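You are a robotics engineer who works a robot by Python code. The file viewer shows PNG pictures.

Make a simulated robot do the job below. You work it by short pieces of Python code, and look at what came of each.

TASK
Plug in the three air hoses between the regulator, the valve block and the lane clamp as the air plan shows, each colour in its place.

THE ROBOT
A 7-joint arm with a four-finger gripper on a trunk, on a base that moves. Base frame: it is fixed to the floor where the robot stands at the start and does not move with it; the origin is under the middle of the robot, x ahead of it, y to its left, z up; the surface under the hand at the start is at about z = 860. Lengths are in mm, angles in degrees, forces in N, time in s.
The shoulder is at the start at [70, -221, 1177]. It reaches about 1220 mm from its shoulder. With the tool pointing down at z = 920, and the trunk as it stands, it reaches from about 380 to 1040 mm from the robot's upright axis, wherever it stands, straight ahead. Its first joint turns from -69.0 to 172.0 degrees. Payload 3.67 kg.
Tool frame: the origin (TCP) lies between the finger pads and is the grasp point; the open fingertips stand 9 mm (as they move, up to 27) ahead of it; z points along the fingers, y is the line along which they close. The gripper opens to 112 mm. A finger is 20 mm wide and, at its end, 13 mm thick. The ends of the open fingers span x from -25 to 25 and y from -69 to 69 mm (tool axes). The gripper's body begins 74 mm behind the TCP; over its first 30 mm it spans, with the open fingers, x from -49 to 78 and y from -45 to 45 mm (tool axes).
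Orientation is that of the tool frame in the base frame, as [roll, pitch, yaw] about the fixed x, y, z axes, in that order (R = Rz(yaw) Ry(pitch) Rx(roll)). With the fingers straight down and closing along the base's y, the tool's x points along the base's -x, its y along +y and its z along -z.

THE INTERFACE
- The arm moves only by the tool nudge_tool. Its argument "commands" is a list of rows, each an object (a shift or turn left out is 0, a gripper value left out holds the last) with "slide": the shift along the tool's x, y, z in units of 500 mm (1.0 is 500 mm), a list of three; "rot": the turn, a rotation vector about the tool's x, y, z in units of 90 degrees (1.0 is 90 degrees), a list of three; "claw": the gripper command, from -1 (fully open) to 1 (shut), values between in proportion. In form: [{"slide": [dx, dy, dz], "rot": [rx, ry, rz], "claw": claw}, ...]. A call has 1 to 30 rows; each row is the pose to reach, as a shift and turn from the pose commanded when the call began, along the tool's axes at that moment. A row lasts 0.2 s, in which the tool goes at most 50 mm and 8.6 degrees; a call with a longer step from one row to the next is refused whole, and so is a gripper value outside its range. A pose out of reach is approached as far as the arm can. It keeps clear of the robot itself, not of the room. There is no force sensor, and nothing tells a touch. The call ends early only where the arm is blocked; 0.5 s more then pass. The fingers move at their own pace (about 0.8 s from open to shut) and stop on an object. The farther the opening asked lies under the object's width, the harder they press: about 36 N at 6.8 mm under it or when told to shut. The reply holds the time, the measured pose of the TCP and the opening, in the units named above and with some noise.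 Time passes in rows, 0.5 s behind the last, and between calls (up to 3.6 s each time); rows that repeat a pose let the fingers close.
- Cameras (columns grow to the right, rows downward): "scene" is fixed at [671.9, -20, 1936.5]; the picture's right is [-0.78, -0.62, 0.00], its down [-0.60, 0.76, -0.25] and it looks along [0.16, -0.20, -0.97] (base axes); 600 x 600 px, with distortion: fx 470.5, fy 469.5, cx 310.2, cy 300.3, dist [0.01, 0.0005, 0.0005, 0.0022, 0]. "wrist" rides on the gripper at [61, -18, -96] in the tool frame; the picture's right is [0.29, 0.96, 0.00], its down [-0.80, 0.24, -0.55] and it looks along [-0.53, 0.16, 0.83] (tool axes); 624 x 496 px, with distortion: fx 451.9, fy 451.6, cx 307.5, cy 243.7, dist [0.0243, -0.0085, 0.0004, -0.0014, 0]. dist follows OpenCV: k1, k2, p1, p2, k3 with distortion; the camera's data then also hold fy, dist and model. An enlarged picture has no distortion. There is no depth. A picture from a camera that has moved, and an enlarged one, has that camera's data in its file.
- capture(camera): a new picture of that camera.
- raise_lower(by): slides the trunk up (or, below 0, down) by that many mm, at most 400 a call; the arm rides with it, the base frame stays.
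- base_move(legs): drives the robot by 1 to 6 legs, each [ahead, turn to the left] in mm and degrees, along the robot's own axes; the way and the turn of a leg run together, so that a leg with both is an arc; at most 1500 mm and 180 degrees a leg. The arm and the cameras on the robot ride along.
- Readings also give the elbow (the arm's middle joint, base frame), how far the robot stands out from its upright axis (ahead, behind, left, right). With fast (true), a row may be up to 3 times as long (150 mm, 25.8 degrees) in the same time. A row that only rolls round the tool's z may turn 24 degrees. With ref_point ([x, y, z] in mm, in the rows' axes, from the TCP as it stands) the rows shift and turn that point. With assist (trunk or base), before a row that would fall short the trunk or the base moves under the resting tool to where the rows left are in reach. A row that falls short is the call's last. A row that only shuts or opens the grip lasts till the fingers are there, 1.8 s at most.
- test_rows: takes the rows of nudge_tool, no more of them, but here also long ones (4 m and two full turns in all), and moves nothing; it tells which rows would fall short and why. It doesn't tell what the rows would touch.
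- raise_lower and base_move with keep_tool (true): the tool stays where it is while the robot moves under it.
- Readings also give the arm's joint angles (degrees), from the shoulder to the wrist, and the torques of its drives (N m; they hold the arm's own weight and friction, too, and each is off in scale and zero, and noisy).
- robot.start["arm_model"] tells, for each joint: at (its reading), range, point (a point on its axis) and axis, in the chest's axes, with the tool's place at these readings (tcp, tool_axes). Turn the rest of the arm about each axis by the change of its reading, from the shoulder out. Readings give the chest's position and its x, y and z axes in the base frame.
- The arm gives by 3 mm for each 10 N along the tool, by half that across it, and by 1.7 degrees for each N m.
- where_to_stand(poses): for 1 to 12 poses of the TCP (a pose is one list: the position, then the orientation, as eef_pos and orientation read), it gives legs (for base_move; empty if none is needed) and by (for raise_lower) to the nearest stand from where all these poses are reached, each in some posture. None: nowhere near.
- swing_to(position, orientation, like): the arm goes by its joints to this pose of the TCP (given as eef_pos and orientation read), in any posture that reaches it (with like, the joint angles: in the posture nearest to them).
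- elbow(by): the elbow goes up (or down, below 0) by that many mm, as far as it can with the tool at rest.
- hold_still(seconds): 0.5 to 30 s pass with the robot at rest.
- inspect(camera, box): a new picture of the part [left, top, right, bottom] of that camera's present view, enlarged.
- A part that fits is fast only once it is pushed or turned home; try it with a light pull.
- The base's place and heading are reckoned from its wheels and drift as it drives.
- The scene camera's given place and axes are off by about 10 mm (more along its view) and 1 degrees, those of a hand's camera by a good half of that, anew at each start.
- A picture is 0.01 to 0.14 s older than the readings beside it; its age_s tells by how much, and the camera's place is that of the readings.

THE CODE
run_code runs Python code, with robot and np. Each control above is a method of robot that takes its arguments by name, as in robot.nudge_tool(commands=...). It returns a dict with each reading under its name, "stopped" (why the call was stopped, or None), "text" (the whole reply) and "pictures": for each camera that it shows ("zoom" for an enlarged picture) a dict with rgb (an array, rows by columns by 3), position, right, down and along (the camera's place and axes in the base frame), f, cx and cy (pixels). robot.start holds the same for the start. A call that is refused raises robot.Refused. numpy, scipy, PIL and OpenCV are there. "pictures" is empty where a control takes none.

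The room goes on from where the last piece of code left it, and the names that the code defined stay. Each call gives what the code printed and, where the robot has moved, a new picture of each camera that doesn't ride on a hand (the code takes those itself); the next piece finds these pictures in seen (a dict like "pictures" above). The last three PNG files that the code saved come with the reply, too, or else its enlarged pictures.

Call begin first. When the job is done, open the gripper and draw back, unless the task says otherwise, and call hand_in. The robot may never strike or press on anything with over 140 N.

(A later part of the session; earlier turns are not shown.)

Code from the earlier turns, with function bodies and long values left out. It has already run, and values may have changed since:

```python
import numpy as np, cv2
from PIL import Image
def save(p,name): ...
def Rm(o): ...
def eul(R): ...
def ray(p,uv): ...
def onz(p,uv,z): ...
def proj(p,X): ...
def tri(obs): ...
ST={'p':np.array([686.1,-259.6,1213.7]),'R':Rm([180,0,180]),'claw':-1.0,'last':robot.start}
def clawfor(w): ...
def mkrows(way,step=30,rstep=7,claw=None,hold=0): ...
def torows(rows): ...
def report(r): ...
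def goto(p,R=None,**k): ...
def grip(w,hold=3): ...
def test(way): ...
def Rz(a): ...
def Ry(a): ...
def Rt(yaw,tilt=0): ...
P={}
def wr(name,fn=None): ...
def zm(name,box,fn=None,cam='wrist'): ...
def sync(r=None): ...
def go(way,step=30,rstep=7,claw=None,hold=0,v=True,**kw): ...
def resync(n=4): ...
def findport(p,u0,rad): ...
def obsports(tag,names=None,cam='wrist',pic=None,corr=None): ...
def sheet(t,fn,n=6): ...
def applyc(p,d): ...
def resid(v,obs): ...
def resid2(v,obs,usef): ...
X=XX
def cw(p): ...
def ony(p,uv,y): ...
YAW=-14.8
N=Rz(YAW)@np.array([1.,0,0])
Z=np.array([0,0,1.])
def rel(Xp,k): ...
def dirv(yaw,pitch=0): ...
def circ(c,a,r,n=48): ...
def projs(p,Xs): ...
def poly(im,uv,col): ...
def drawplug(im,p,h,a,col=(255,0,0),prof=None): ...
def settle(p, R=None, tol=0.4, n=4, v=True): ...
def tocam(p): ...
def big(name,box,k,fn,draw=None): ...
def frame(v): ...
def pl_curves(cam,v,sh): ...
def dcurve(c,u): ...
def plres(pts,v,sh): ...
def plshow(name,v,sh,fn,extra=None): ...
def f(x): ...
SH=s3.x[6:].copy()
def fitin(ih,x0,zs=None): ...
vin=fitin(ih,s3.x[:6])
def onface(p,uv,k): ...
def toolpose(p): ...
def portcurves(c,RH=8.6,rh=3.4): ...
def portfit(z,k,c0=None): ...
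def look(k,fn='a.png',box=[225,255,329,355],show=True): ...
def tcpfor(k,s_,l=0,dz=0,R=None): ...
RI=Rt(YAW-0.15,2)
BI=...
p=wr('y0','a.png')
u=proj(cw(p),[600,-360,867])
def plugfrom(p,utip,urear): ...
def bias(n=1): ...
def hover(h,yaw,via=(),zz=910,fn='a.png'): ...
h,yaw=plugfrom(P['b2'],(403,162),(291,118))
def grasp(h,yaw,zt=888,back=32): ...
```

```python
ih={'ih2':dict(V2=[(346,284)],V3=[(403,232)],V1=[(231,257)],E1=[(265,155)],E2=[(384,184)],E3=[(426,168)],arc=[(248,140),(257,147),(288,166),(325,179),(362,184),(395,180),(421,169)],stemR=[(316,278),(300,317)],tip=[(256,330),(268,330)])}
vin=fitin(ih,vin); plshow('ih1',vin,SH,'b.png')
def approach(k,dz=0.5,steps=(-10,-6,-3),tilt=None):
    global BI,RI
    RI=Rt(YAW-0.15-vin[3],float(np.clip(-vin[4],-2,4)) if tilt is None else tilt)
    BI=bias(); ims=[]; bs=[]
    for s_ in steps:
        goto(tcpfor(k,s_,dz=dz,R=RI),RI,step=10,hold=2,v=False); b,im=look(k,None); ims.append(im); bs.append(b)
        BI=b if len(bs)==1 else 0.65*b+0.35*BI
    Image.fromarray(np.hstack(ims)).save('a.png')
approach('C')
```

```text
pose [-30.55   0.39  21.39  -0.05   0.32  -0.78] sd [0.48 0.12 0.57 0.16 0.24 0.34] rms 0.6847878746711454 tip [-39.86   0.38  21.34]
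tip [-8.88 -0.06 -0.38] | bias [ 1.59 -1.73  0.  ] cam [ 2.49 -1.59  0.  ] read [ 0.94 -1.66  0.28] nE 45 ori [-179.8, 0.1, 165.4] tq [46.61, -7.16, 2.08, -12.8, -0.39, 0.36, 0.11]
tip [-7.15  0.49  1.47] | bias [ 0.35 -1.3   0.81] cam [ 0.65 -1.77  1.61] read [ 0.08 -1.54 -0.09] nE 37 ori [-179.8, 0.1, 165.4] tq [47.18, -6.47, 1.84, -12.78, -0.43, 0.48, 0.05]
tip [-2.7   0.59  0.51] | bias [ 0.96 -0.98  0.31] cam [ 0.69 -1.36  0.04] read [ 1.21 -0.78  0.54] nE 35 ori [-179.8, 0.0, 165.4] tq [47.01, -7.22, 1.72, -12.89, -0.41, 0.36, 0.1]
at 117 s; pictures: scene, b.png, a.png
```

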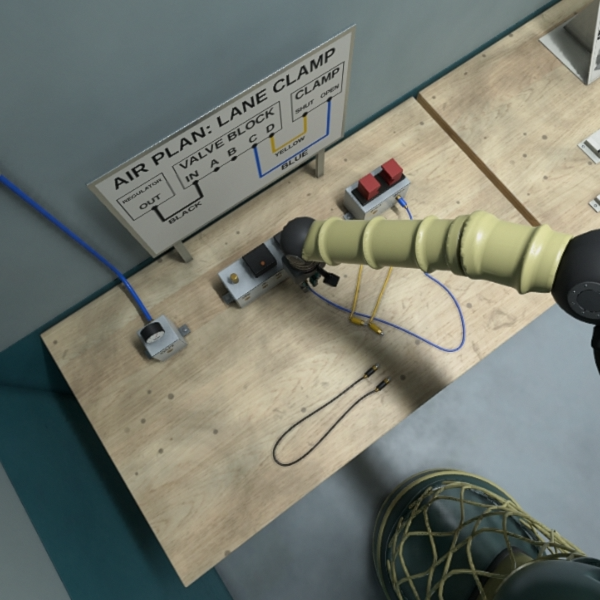

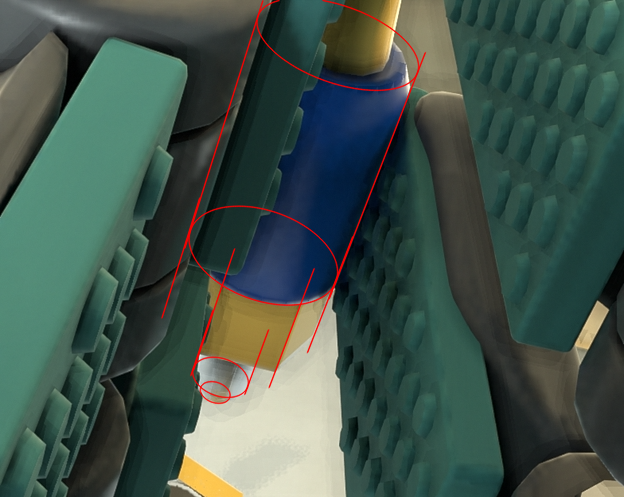

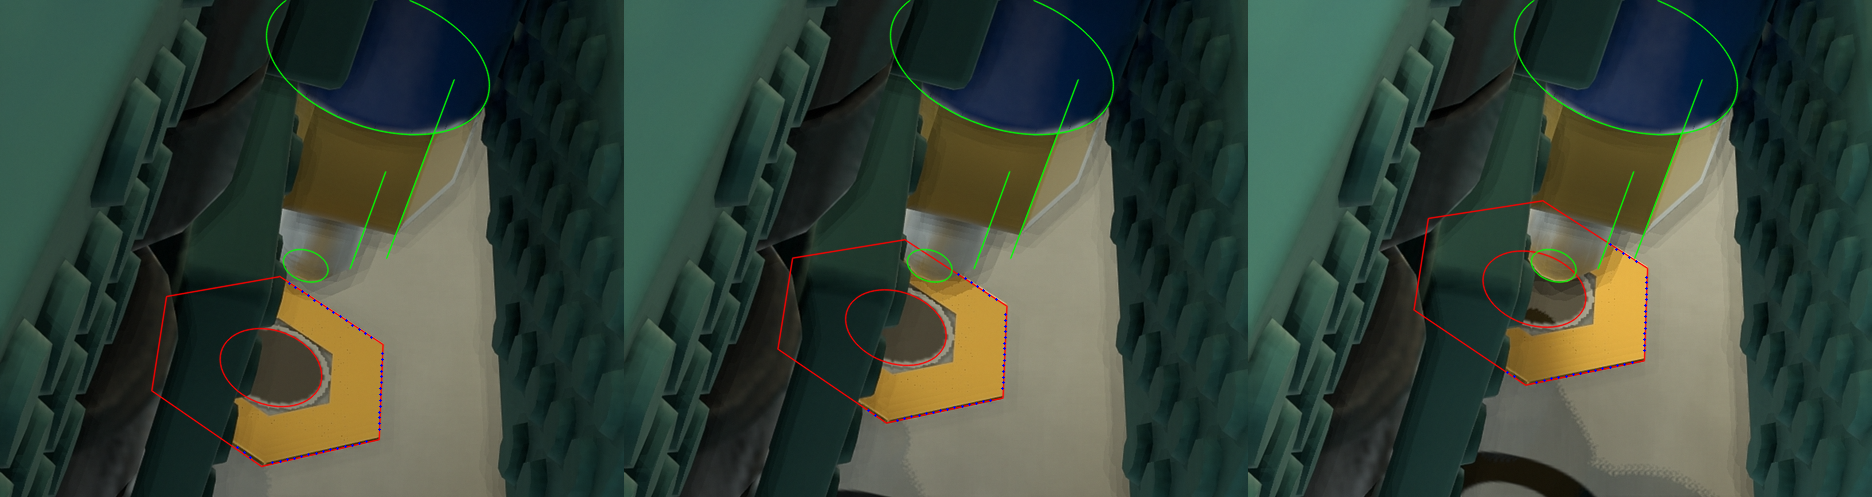

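```python
def push(k,steps,dz=0.5,lim=5.5,fn='a.png'):
    ims=[]
    for s_ in steps:
        goto(tcpfor(k,s_,dz=dz,R=RI),RI,hold=2,v=False); print(s_,end=' '); b,im=look(k,None); ims.append(im[20:420,140:540])
        if ST['last']['joint torques'][5]>lim: break
    sheet(ims,fn,4)
push('C',(0,3,6,9,12),lim=4)
```

```text
0 tip [-0.5  -0.12  1.56] | bias [ 0.36 -1.37  1.38] cam [-0.12 -1.31  1.17] read [ 0.74 -1.39  1.5 ] nE 26 ori [-179.8, 0.0, 165.4] tq [47.21, -7.1, 2.04, -13.44, -0.28, 0.45, -0.04]
3 tip [2.17 0.12 0.7 ] | bias [-0.   -1.06  0.46] cam [ 0.09 -0.64 -0.08] read [-0.08 -1.02  1.1 ] nE 30 ori [-179.7, -0.2, 165.4] tq [47.44, -7.45, 1.65, -14.31, -0.51, 1.32, -0.01]
6 tip [3.75 0.1  0.73] | bias [-1.39 -1.04  0.54] cam [-0.43 -1.86  0.95] read [-1.81  0.04  0.6 ] nE 30 ori [-179.7, -0.3, 165.3] tq [47.42, -6.76, 2.32, -16.34, -0.79, 2.24, -0.04]
9 tip [ 4.86 -0.04  0.92] | bias [-3.06 -1.27  1.14] cam [-2.9  -2.14  1.91] read [-3.21 -1.3   0.2 ] nE 31 ori [-179.9, -0.9, 165.4] tq [49.59, -6.27, 2.74, -18.51, -1.22, 3.48, -0.06]
12 tip [8.62 0.16 0.31] | bias [-2.38 -1.    0.4 ] cam [-2.44 -0.87  0.27] read [-2.5  -1.66  0.3 ] nE 15 ori [-179.9, -0.7, 165.3] tq [48.63, -6.74, 2.13, -17.26, -0.97, 2.98, -0.07]
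at 124 s; pictures: scene, a.png
```

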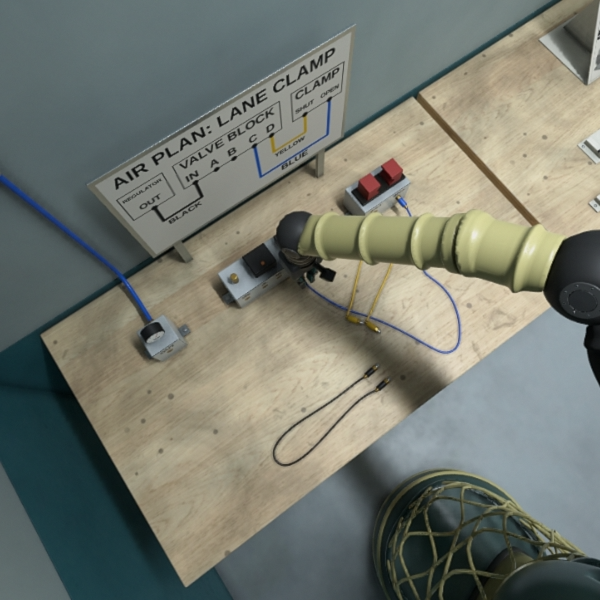

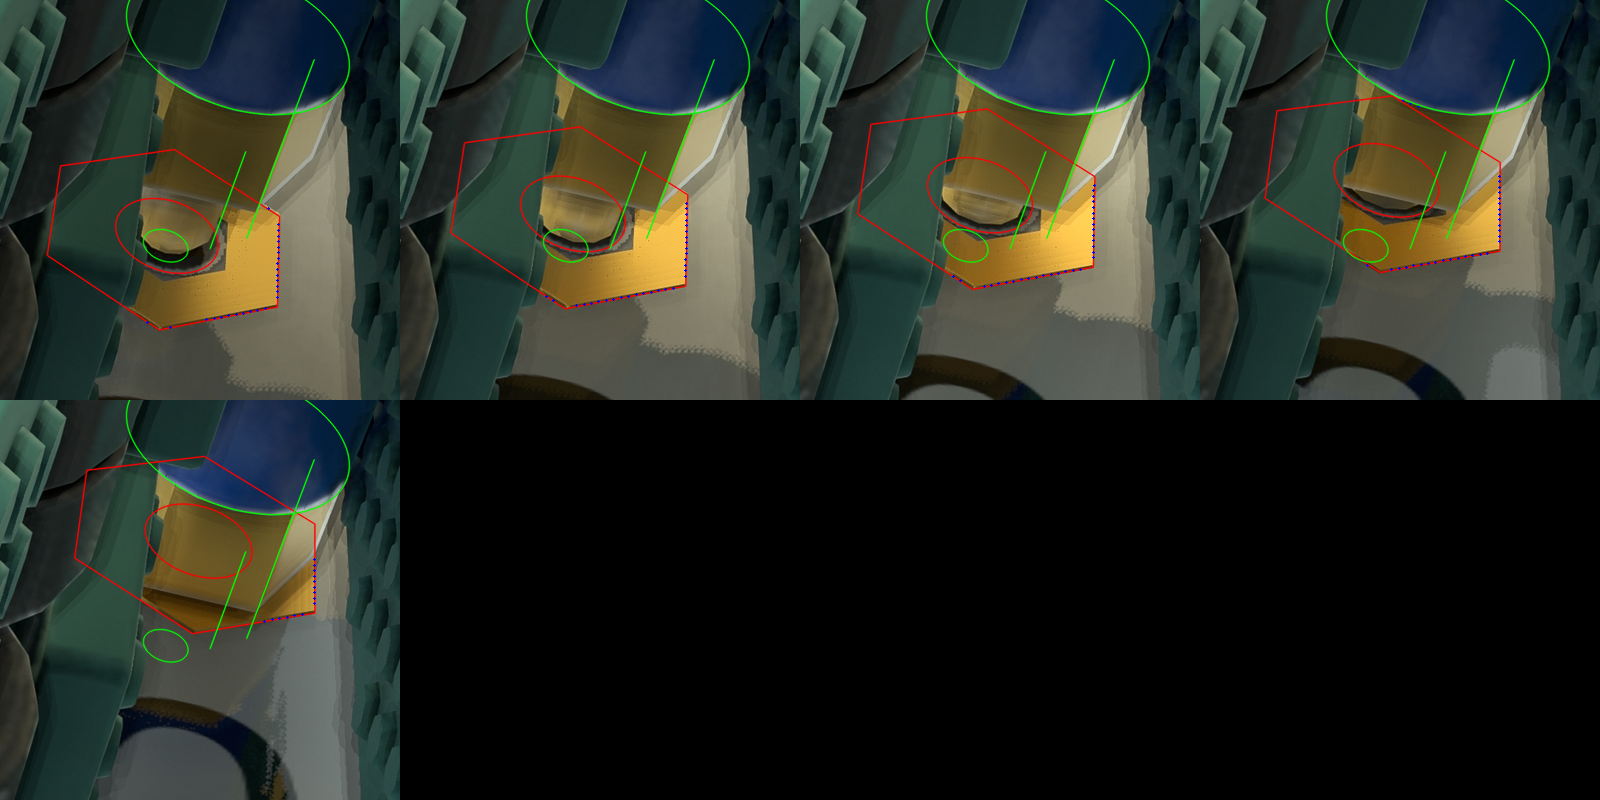

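```python
push('C',(14,15.5,17),lim=5.5)
push('C',(10,7,5),lim=99,fn='b.png')
```

```text
14 tip [9.53 0.18 0.13] | bias [-3.41 -1.03  0.32] cam [-2.82 -0.44  1.03] read [-3.95 -0.59 -0.2 ] nE 16 ori [-179.9, -0.8, 165.3] tq [49.37, -6.95, 1.9, -18.96, -1.35, 4.13, -0.15]
15.5 tip [9.52 0.19 0.13] | bias [-4.87 -1.01  0.39] cam [-4.3  -0.44  1.1 ] read [-5.36 -0.56 -0.1 ] nE 13 ori [-179.8, -0.8, 165.3] tq [49.37, -6.9, 1.55, -20.64, -1.58, 4.64, -0.01]
17 tip [9.42 0.14 0.23] | bias [-6.43 -1.03  0.57] cam [-6.3  -0.67  1.12] read [-6.76 -0.54  0.  ] nE 13 ori [-179.9, -1.0, 165.3] tq [50.35, -6.07, 1.97, -23.15, -1.89, 5.8, -0.15]
10 tip [9.35 0.12 0.41] | bias [ 0.25 -1.07  0.3 ] cam [ 0.3 -2.   0.7] read [-0.05 -0.61 -0.4 ] nE 17 ori [-179.9, -0.3, 165.3] tq [47.45, -7.54, 2.69, -14.93, -0.31, 1.72, -0.15]
7 tip [9.61 0.2  0.15] | bias [ 3.34 -1.04 -0.28] cam [ 3.33 -0.7  -0.21] read [ 2.76 -0.66 -0.7 ] nE 12 ori [180.0, 0.2, 165.4] tq [46.16, -7.03, 2.49, -10.73, 0.23, -0.89, -0.07]
5 tip [8.32 0.07 0.74] | bias [ 3.99 -1.16  0.2 ] cam [ 4.94 -0.5   0.49] read [ 2.37 -1.4  -0.6 ] nE 23 ori [180.0, 0.3, 165.4] tq [46.08, -9.08, 2.46, -8.85, 0.63, -1.85, -0.01]
at 132 s; pictures: scene, a.png, b.png
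```

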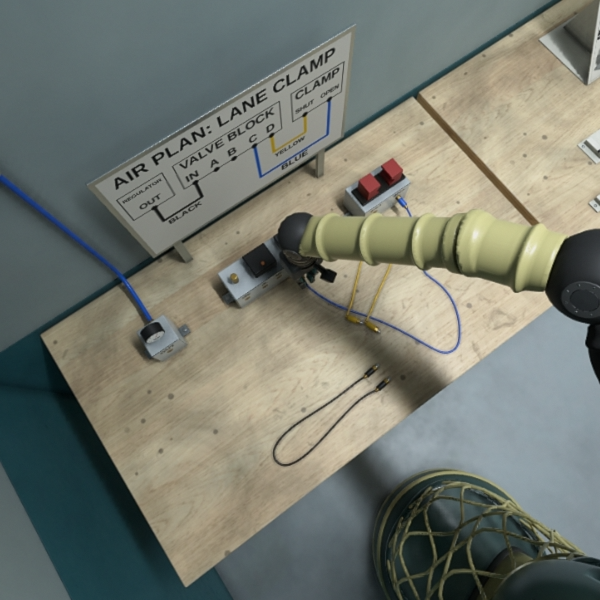

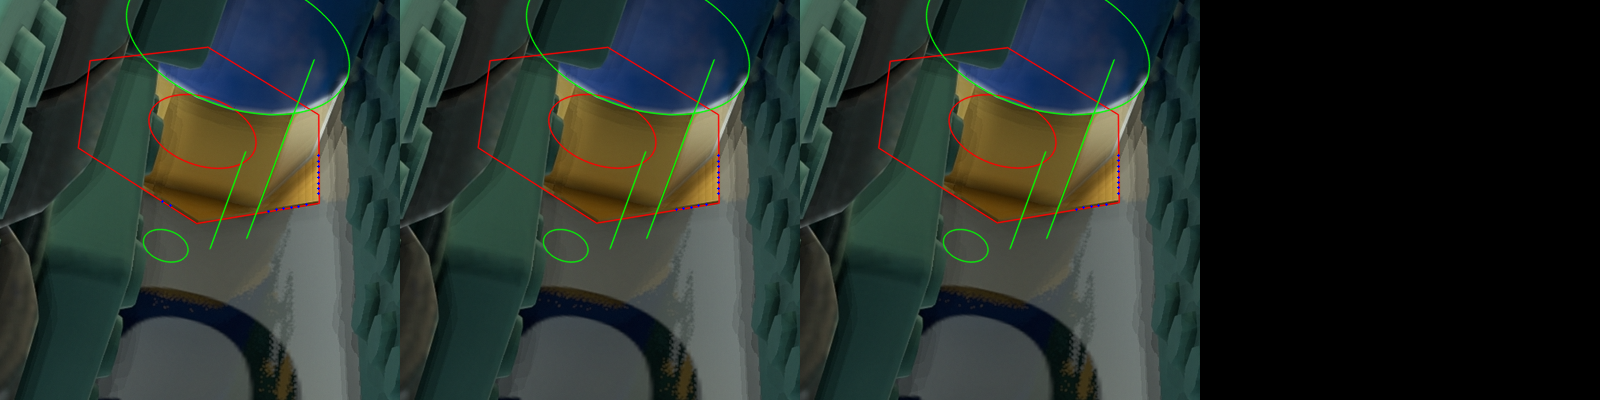

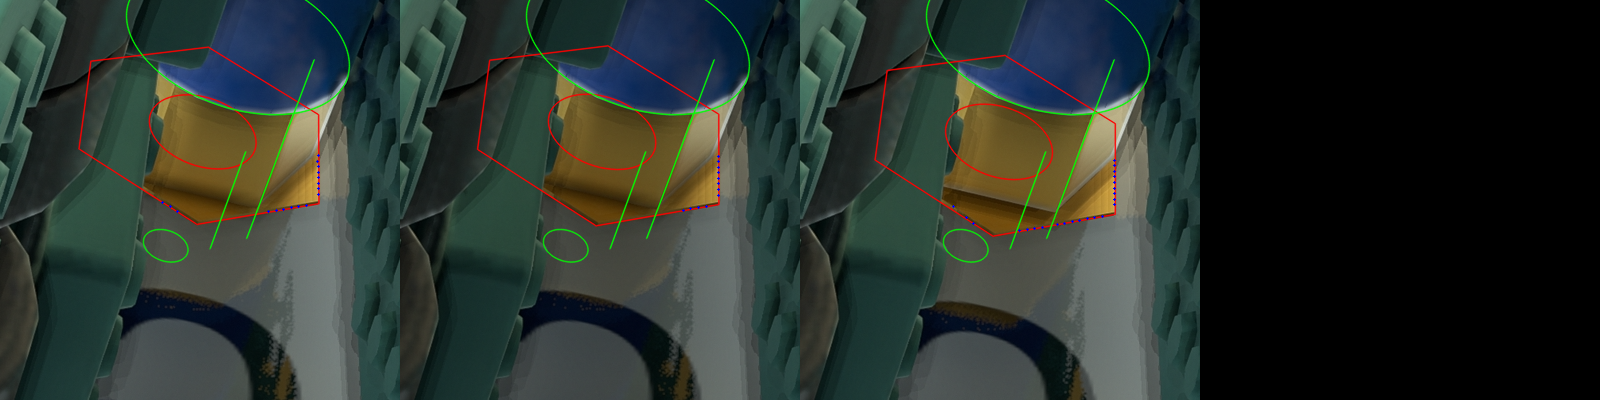

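```python
push('C',(3.5,2),lim=99,fn='b.png')
push('C',(9,13,15,17,18.5),lim=7)
```

```text
3.5 tip [7.26 0.06 0.66] | bias [ 4.45 -1.2   0.17] cam [ 4.69 -1.32  0.32] read [ 4.15 -0.91  0.  ] nE 28 ori [180.0, 0.3, 165.4] tq [46.62, -8.03, 2.98, -9.33, 0.63, -2.06, -0.11]
2 tip [ 2.73 -0.04  1.01] | bias [ 1.53 -1.3   0.72] cam [ 1.74 -0.75  1.62] read [ 2.46 -1.75  0.8 ] nE 31 ori [180.0, 0.1, 165.4] tq [46.68, -7.25, 2.3, -11.22, 0.12, -0.66, 0.0]
9 tip [4.71 0.08 0.8 ] | bias [-3.19 -1.09  1.04] cam [-2.32 -2.3   0.64] read [-4.16 -1.24  1.1 ] nE 31 ori [-180.0, -0.8, 165.4] tq [49.6, -6.84, 2.33, -18.34, -1.06, 3.01, 0.07]
13 tip [ 8.33 -0.06  1.23] | bias [-3.66 -1.32  1.33] cam [-3.15 -0.44  1.36] read [-3.57 -1.37  1.9 ] nE 18 ori [-180.0, -0.6, 165.3] tq [48.69, -6.93, 1.58, -17.39, -1.08, 2.89, -0.01]
15 tip [ 8.57 -0.1   1.32] | bias [-5.36 -1.37  1.52] cam [-4.93 -0.99  1.53] read [-5.26 -1.39  2.  ] nE 17 ori [-179.9, -0.8, 165.5] tq [49.34, -5.49, 1.47, -19.36, -1.57, 4.02, -0.02]
17 tip [8.94 0.03 0.89] | bias [-6.88 -1.12  1.3 ] cam [-5.62 -0.9   1.3 ] read [-7.09 -1.24  2.1 ] nE 23 ori [-179.9, -1.1, 165.3] tq [51.89, -6.03, 1.85, -22.62, -1.79, 5.52, -0.11]
18.5 tip [9.19 0.13 0.54] | bias [-8.07 -1.02  1.06] cam [-7.94 -1.28  0.81] read [-7.98 -1.19  1.4 ] nE 13 ori [180.0, -1.3, 165.3] tq [51.91, -4.45, 1.43, -24.79, -2.44, 6.83, -0.09]
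at 137 s; pictures: scene, b.png, a.png
```

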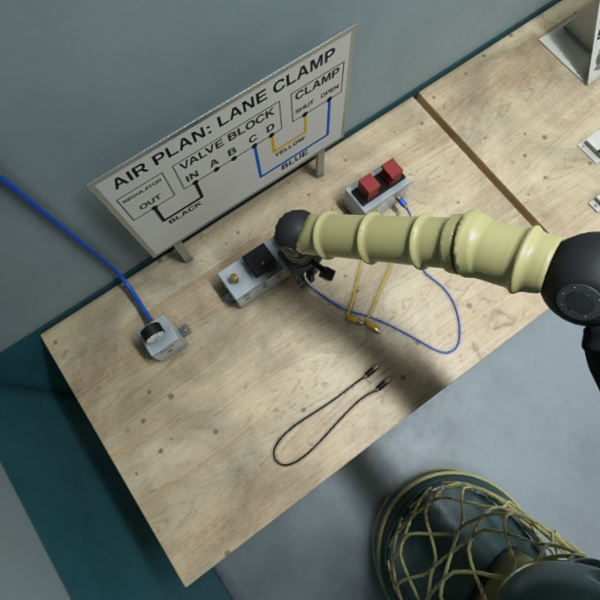

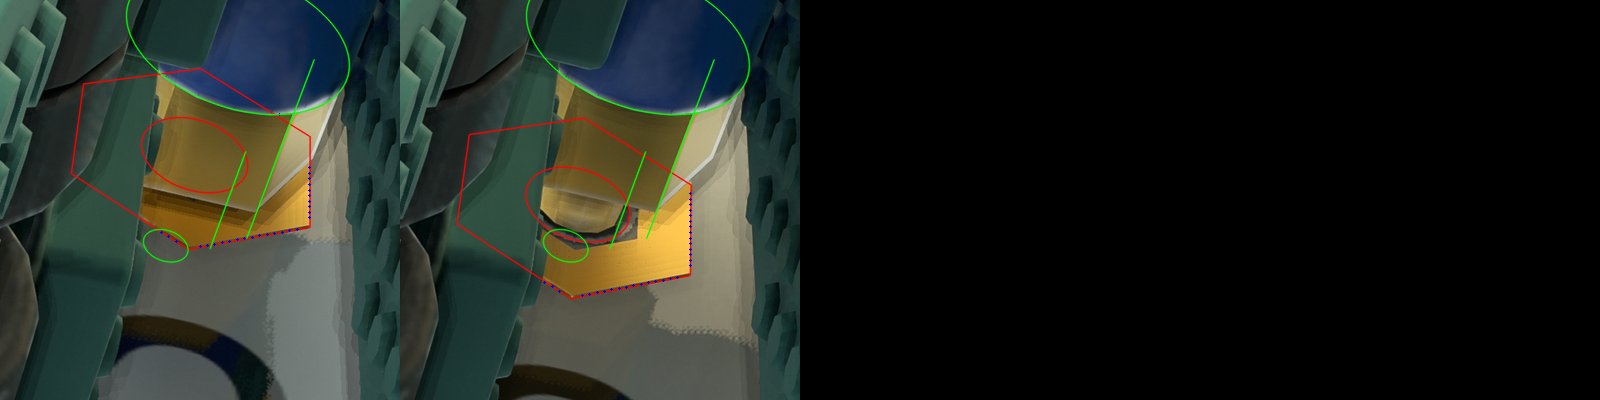

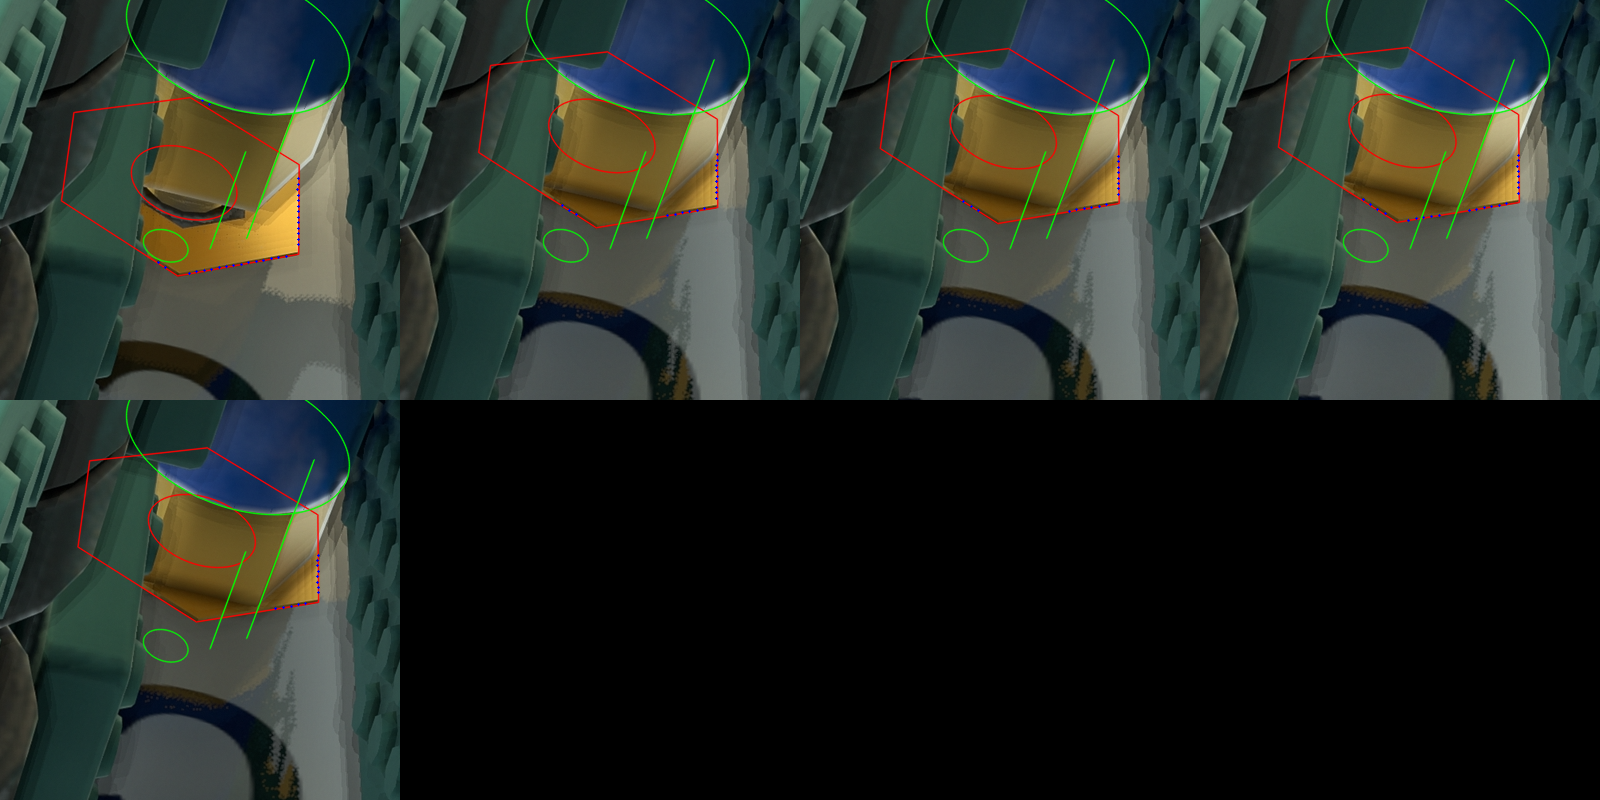

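```python
push('C',(12,9.5,7.5,10),lim=99,fn='b.png')
def release(fn='a.png'):
    grip(28,hold=2)
    z=zm('rel',[220,170,380,340],fn)
    go([(ST['p']+Z*30-N*3,RI),(ST['p']+Z*90-N*40,Rt(YAW))],step=15)
release()
goto([640,-330,1040],Rt(YAW),claw=-1)
wr('y1','c.png')
```

```text
12 tip [9.54 0.26 0.24] | bias [-1.48 -1.01  0.28] cam [-0.43 -1.13  0.08] read [-1.8  -1.17  1.  ] nE 18 ori [-180.0, -0.6, 165.3] tq [49.05, -7.19, 1.76, -17.66, -0.98, 2.91, -0.09]
9.5 tip [9.6  0.21 0.12] | bias [ 0.95 -1.03 -0.09] cam [ 0.32 -1.28  0.35] read [ 1.87 -1.27 -0.4 ] nE 13 ori [-179.9, 0.0, 165.3] tq [46.67, -7.56, 2.4, -15.09, -0.41, 1.31, -0.08]
7.5 tip [9.52 0.15 0.18] | bias [ 2.84 -1.03 -0.07] cam [2.18 0.64 0.84] read [ 3.84 -1.18 -0.5 ] nE 21 ori [179.9, -0.1, 165.2] tq [47.2, -9.03, 3.3, -12.1, 0.28, -0.37, -0.19]
10 tip [9.52 0.15 0.18] | bias [ 0.37 -1.03 -0.01] cam [-0.29  0.68  0.94] read [ 1.37 -1.27 -0.5 ] nE 25 ori [179.9, -0.2, 165.2] tq [46.77, -7.64, 2.25, -14.19, -0.2, 1.09, -0.07]
t 140.6 pos [903.7, -263.7, 926.6] ori [179.9, -0.2, 165.2] w 27.3 err [ 1.5  -1.18 -0.1 ] [ 0.07 -0.14  0.1 ] stop None
t 142.7 pos [864.9, -252.1, 1017.6] ori [179.9, -0.1, 165.2] w 27.3 err [1.37 0.2  0.9 ] [ 0.12  0.07 -0.  ] stop None
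t 144.8 pos [641.1, -330.2, 1039.0] ori [179.9, 0.2, 165.4] w 111.7 err [ 1.1 -0.2 -1. ] [ 0.05 -0.22  0.2 ] stop None
at 145 s; pictures: scene, b.png, a.png, c.png
```

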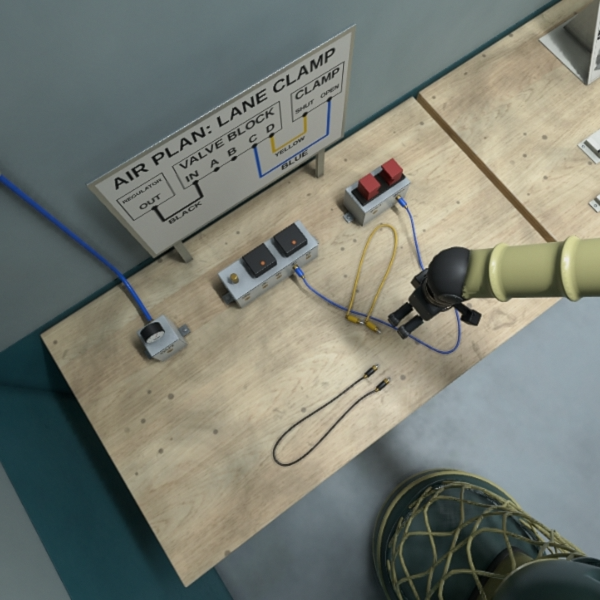

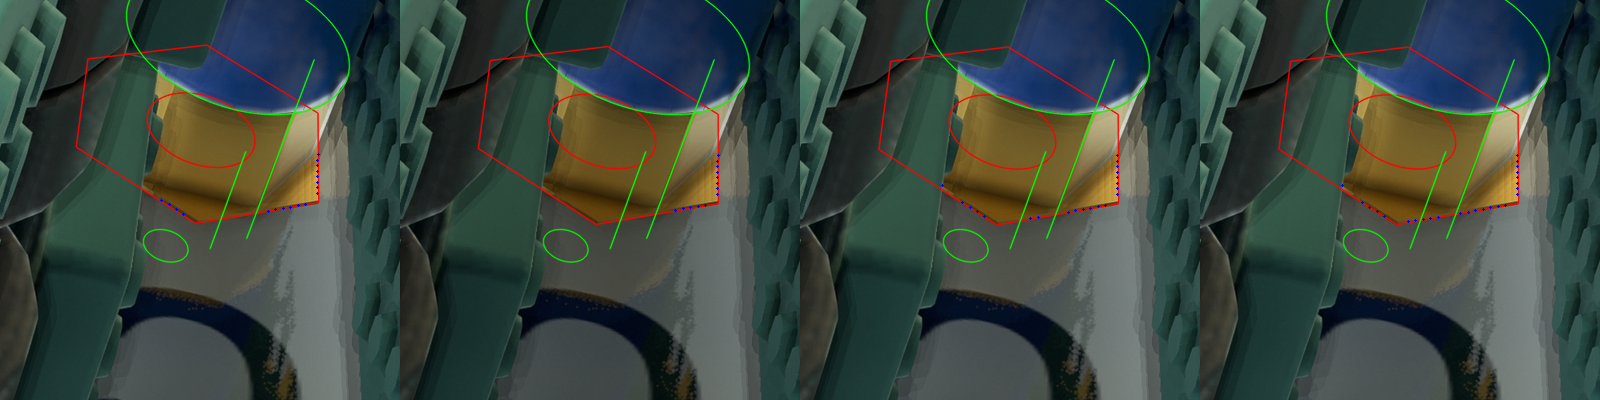

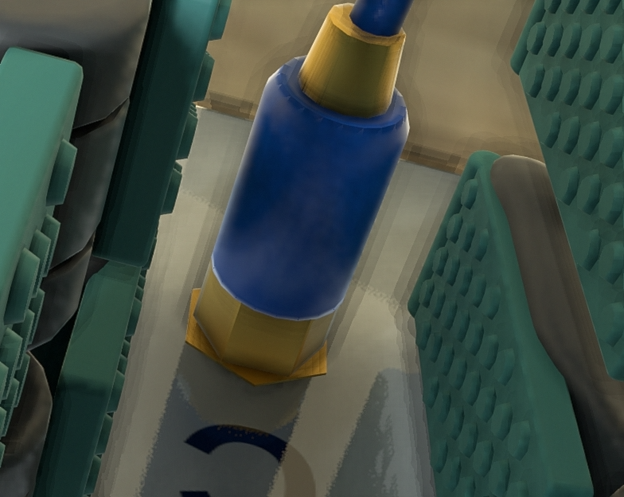

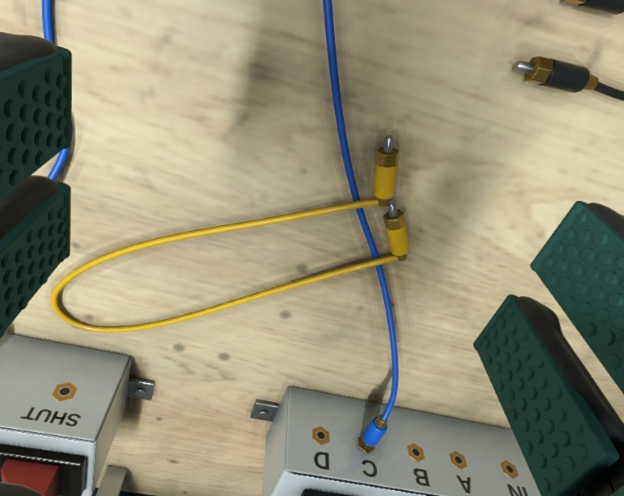

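```python
zm('y1z',[320,120,460,280],'a.png')
goto([665,-290,960],Rt(YAW))
p=wr('y2','b.png')
u=proj(cw(p),[690,-280,867]); zm('y2z',[u[0]-130,u[1]-120,u[0]+130,u[1]+100],'c.png')
```

```text
t 146.1 pos [665.9, -291.4, 961.7] ori [-180.0, 0.1, 165.4] w 111.7 err [ 0.9 -1.4  1.7] [-0.03 -0.1   0.2 ] stop None
at 146 s; pictures: scene, a.png, b.png, c.png
```

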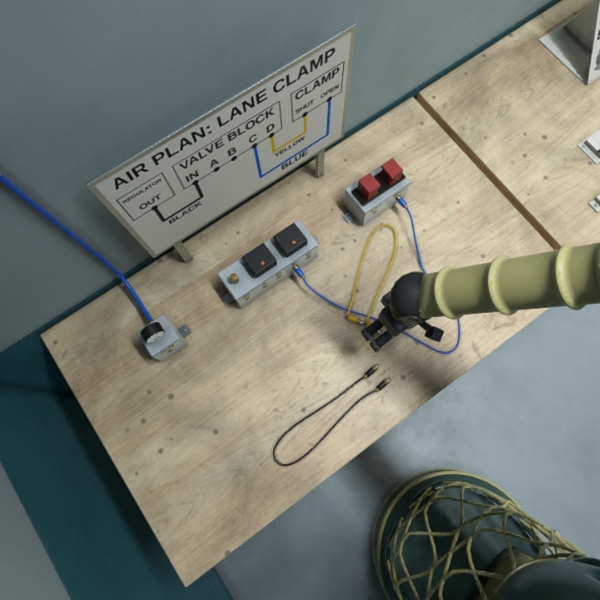

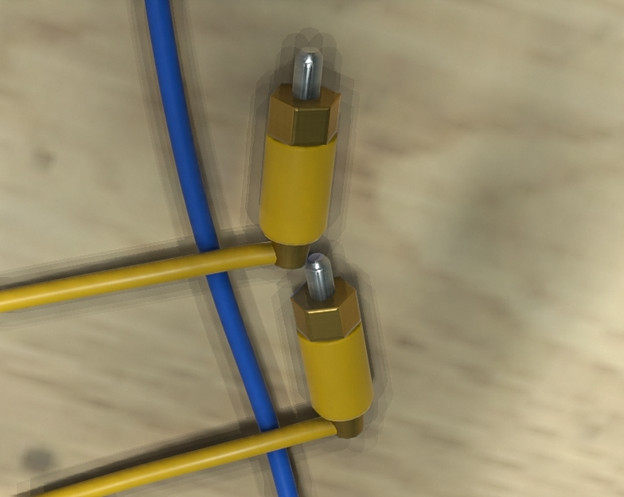

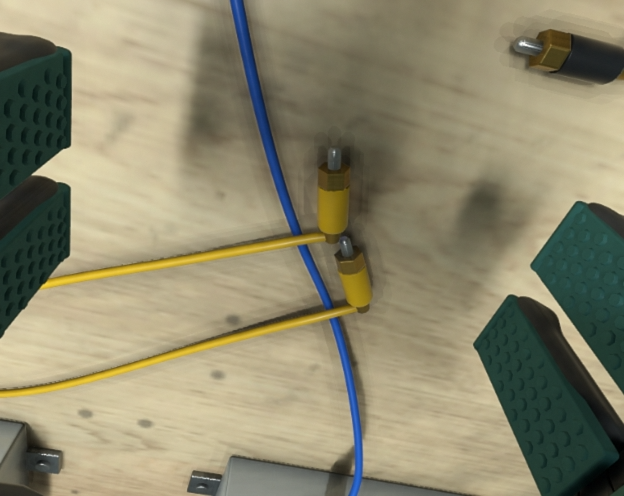

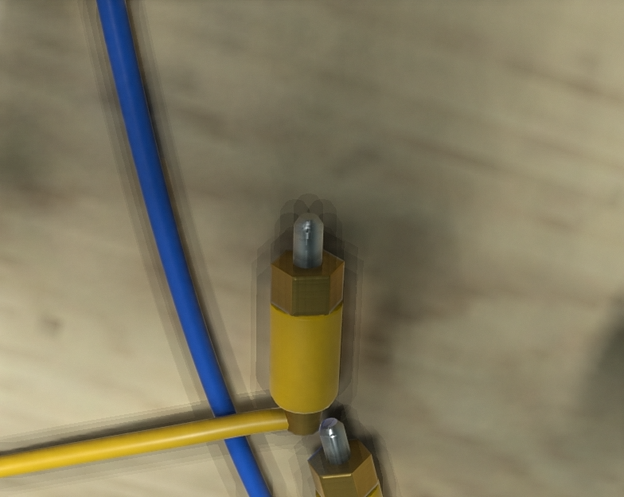

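```python
c=cw(P['y1'])
Y=np.array([onz(c,u,862.5) for u in [(385,203),(250,221),(150,240),(100,258),(65,280),(53,303),(65,321),(90,328),(150,324),(250,297),(400,258)]])
print(Y, np.cumsum(np.linalg.norm(np.diff(Y,axis=0),axis=1)))
goto([690,-440,1000],Rt(YAW))
p=wr('y3','a.png')
goto([560,-400,1080],Rt(YAW))
p=wr('y4','b.png')
```

```text
[[ 727.18 -276.32  862.5 ]
 [ 744.27 -366.37  862.5 ]
 [ 762.21 -436.34  862.5 ]
 [ 778.97 -474.12  862.5 ]
 [ 800.03 -503.92  862.5 ]
 [ 823.02 -518.78  862.5 ]
 [ 841.79 -514.66  862.5 ]
 [ 848.99 -497.04  862.5 ]
 [ 843.3  -448.99  862.5 ]
 [ 812.53 -368.71  862.5 ]
 [ 771.91 -259.44  862.5 ]] [ 91.66 163.9  205.22 241.71 269.09 288.3  307.34 355.72 441.7  558.27]
t 147.7 pos [691.8, -439.8, 1000.8] ori [179.8, 0.1, 165.4] w 111.7 err [1.8 0.2 0.8] [ 0.17 -0.15  0.2 ] stop None
t 149.3 pos [559.5, -402.8, 1080.8] ori [179.9, 0.3, 165.4] w 111.7 err [-0.5 -2.8  0.8] [ 0.02 -0.32  0.2 ] stop None
at 149 s; pictures: scene, a.png, b.png
```

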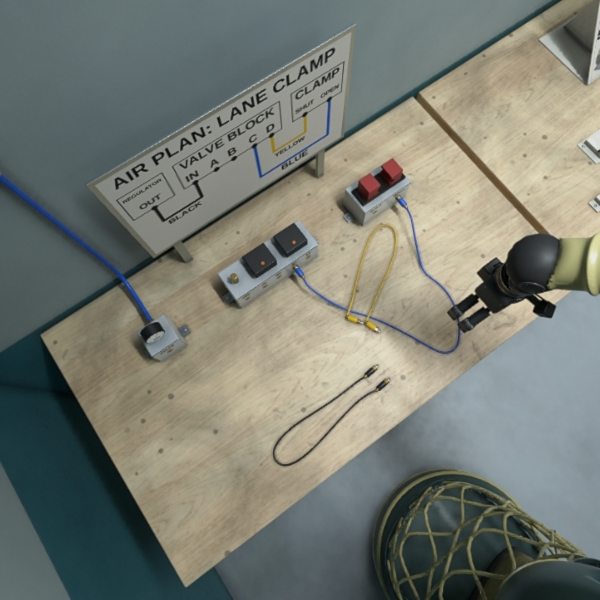

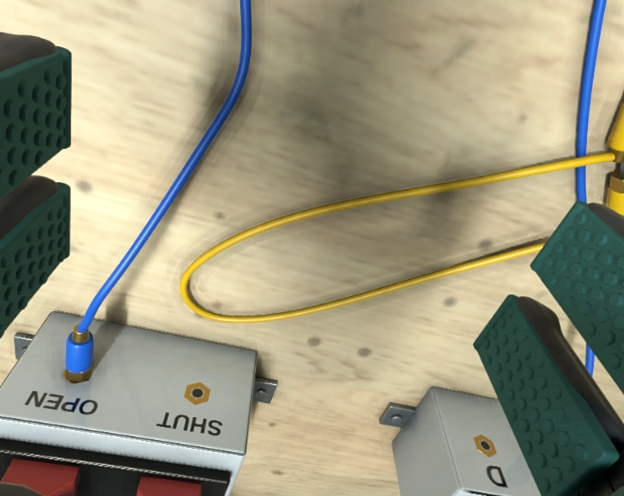

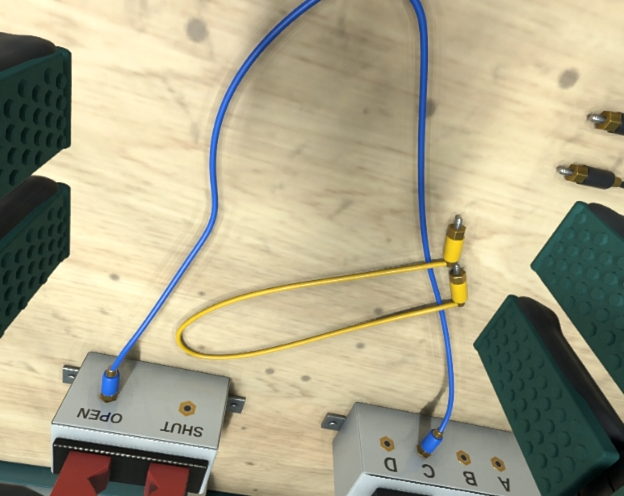

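```python
c=cw(P['y3'])
Y=np.array([onz(c,u,862.5) for u in [(330,209),(290,218),(250,232),(220,249),(197,268),(186,290)]]); print(Y)
g=Y[2]*0.5+Y[3]*0.5; d=Y[4]-Y[1]; gy=np.degrees(np.arctan2(d[1],d[0])); print(g,gy)
g=(Y[1]+Y[4]+2*Y[2]+2*Y[3])/6
go([([760,-470,1020],Rt(gy)),([g[0],g[1],960],Rt(gy))],claw=clawfor(22))
goto(np.array([g[0],g[1],908])-bias()*[1,1,0],step=15,hold=1)
p=wr('hv','a.png'); zm('hvz',[220,80,420,300],'b.png')
```

```text
[[ 760.21 -425.23  862.5 ]
 [ 766.92 -447.81  862.5 ]
 [ 777.28 -471.05  862.5 ]
 [ 790.03 -489.39  862.5 ]
 [ 804.84 -504.52  862.5 ]
 [ 822.78 -513.22  862.5 ]]
[ 783.65 -480.22  862.5 ] -56.22967195398843
t 152.0 pos [785.4, -480.9, 959.7] ori [-179.9, 0.1, 124.0] w 22.5 err [ 1.   -2.03 -0.3 ] [-0.14  0.03  0.23] stop None
t 153.5 pos [784.8, -479.2, 908.7] ori [-179.9, 0.1, 124.0] w 22.5 err [ 1.41 -2.36  0.7 ] [-0.14  0.03  0.23] stop None
at 153 s; pictures: scene, a.png, b.png
```

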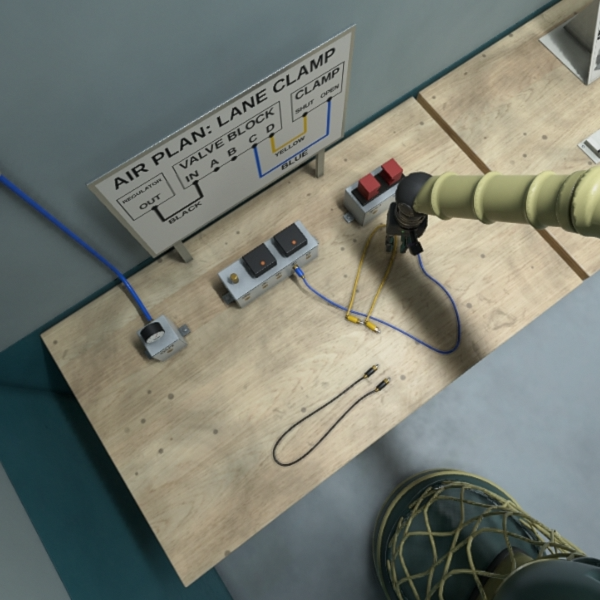

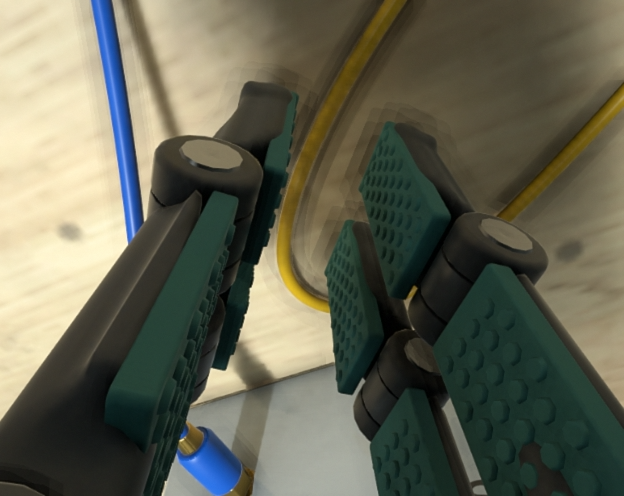

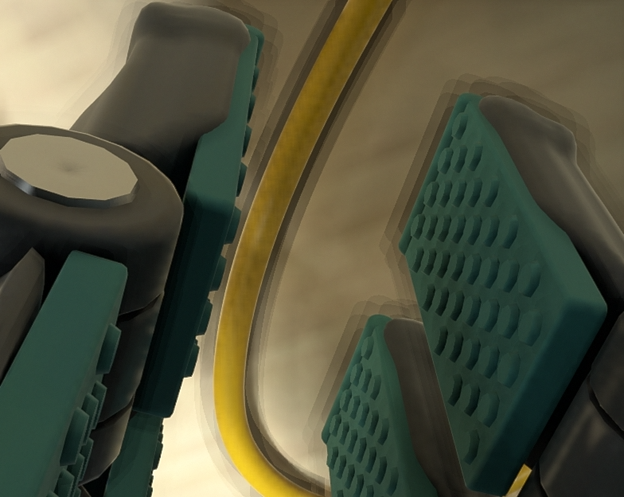

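```python
b=((toolpose(P['hvz'])[0]+np.array(ST['last']['eef_pos']))/2-ST['p']); print(b)
goto(np.array([g[0],g[1],887.0])-b,step=11,hold=1)
zm('t1',[220,80,420,300])
r=grip(0,hold=4); print(r['joint torques'])
zm('t2',[220,80,420,300])
goto(ST['p']+Z*50+np.array([0,15,0]),step=15,hold=1)
wr('w','b.png')
Image.fromarray(np.hstack([P[k]['rgb'] for k in ('t1','t2')])).save('a.png')
```

```text
[ 1.26 -2.7   0.43]
t 154.2 pos [785.0, -477.8, 888.7] ori [-179.9, 0.1, 124.0] w 22.5 err [ 1.86 -1.63  2.13] [-0.14  0.03  0.23] stop None
t 155.9 pos [785.1, -478.2, 888.4] ori [-179.9, 0.0, 124.0] w 4.6 err [ 1.96 -2.03  1.83] [-0.06  0.08  0.23] stop None
[39.58, -16.88, 0.36, -11.52, -0.34, 0.24, 0.02]
t 157.6 pos [782.7, -461.8, 936.9] ori [-179.9, 0.1, 124.0] w 4.1 err [-0.44 -0.63  0.33] [-0.14  0.03  0.23] stop None
at 158 s; pictures: scene, b.png, a.png
```

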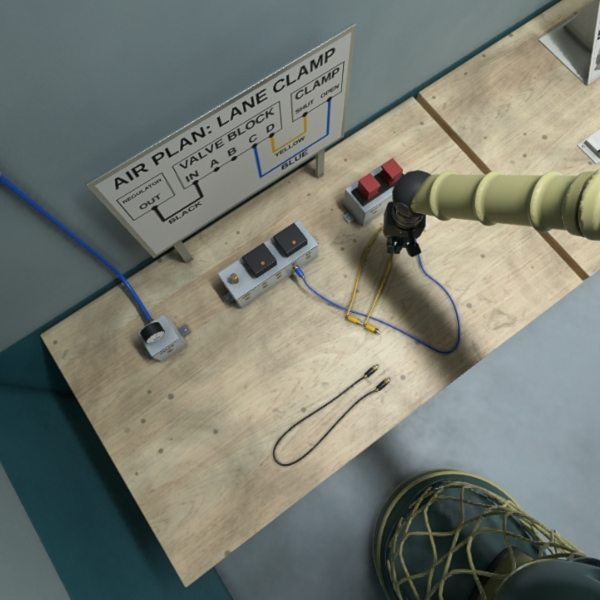

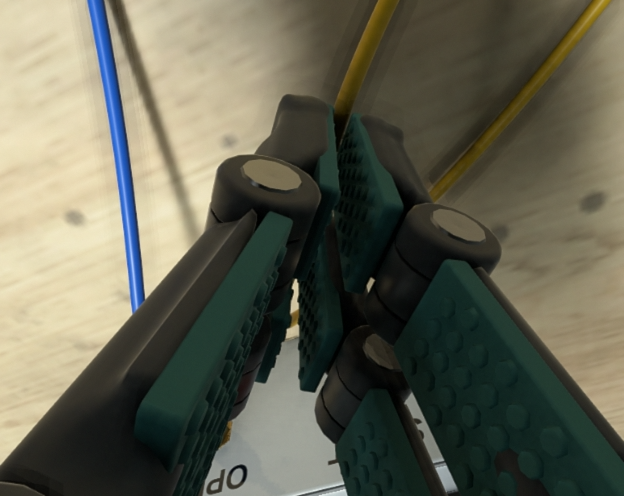

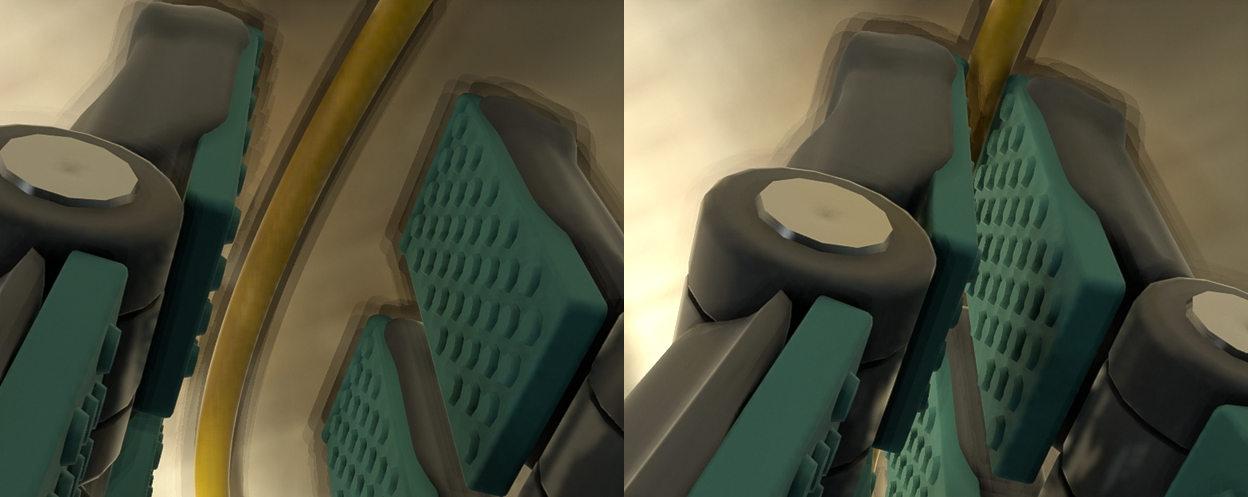

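```python
go([([775,-390,1050],Rt(-60)),([765,-330,1160],Rt(-70))],step=15,rstep=4)
zm('sc',[280,120,500,360],'a.png',cam='scene'); 
print(ST['last']['joint angles'])
```

```text
t 165.5 pos [765.4, -330.3, 1159.1] ori [-179.8, 0.5, 110.1] w 4.3 err [ 0.4 -0.3 -0.9] [-0.54  0.02  0.1 ] stop None
[152.1, 14.8, 2.9, 94.7, -17.5, -58.3, 74.9]
at 166 s; pictures: scene, a.png
```

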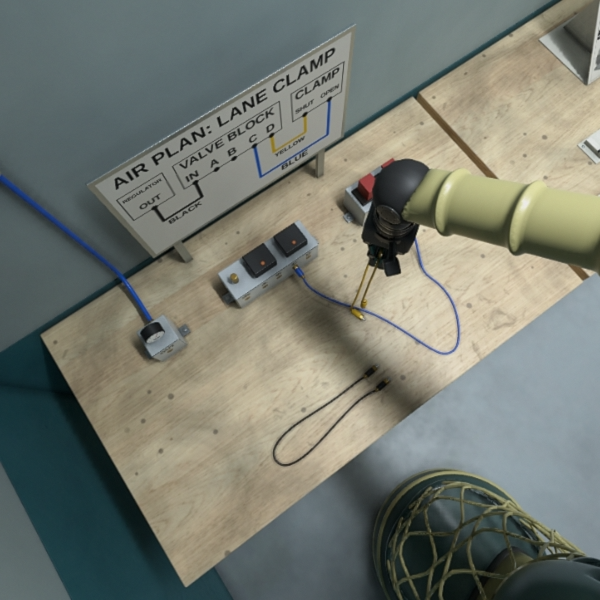

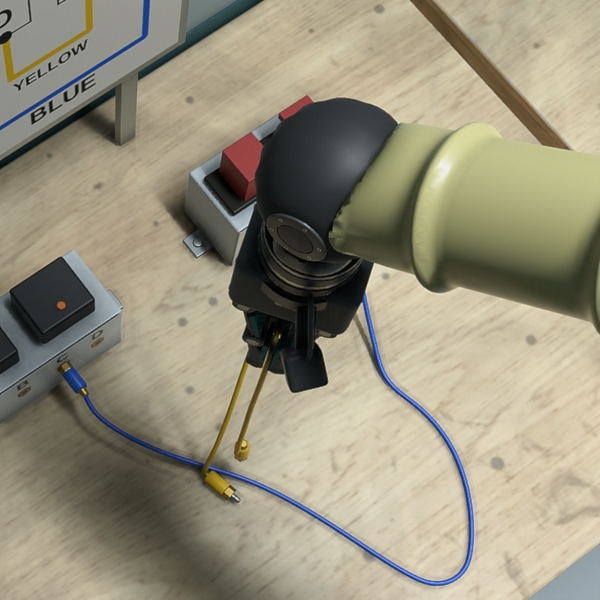

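```python
go([([765,-320,1265],Rt(-75))],step=12,rstep=4)
go([([810,-385,1265],Rt(-115))],step=8,rstep=3,hold=3)
zm('sc',[280,100,500,340],'a.png',cam='scene'); wr('w','b.png')
print(ST['last']['joint angles'])
```

```text
t 171.5 pos [765.1, -318.9, 1265.5] ori [179.9, 0.2, 105.1] w 3.7 err [0.1 1.1 0.5] [-0.17 -0.15  0.1 ] stop None
t 175.4 pos [809.8, -386.4, 1265.9] ori [179.9, -0.1, 65.3] w 3.7 err [-0.2 -1.4  0.9] [ 0.05 -0.13  0.3 ] stop None
[151.1, 9.1, -7.2, 79.0, -4.6, -71.1, 105.4]
at 176 s; pictures: scene, a.png, b.png
```

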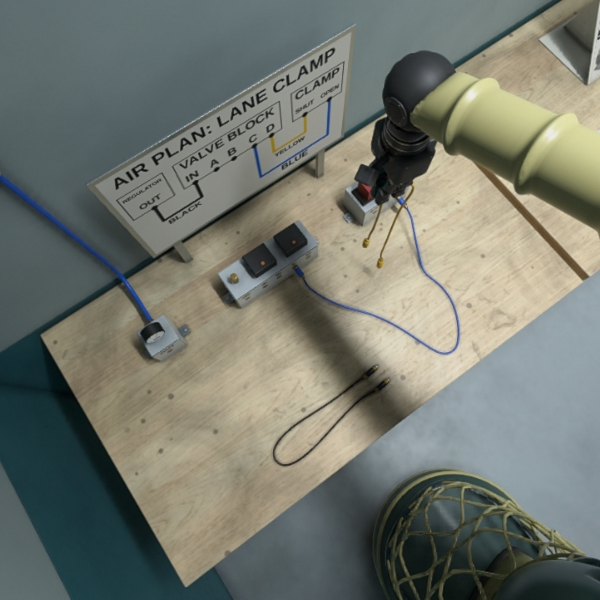

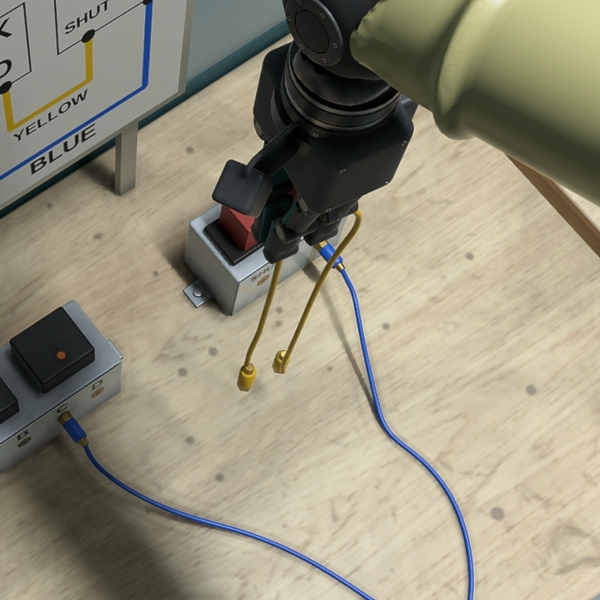

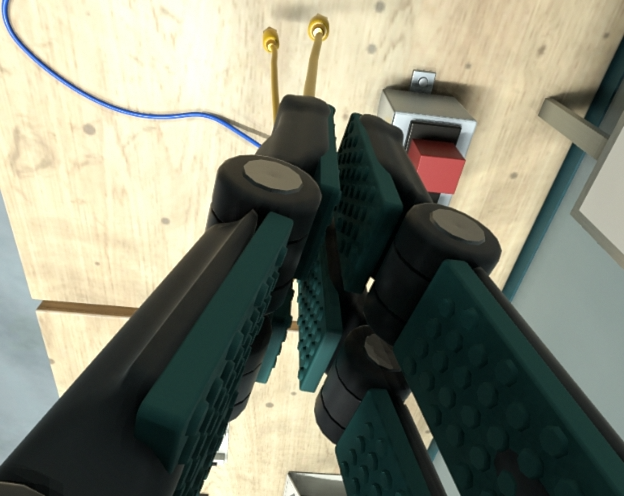

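```python
# rough scene-camera correction from the ports
Sz=P['sc']; obs_=[('SHUT',(263,280)),('D',(97,391)),('B',(24,441))]
offs=np.mean([np.array(u)-proj(Sz,X[k]) for k,u in obs_],0); print(offs)
for n,us,uw in (('long',(281,365),(271,40)),('short',(246,380),(318,27))):
    print(n,tri([(Sz,np.array(us)-offs),(cw(P['w']),uw)]))
```

```text
[11.77  6.7 ]
long (array([ 786.84, -378.3 , 1048.71]), [2.71, 2.71])
short (array([ 816.98, -390.78,  942.14]), [2.77, 2.77])
at 176 s; pictures: none, as the robot has not moved
```

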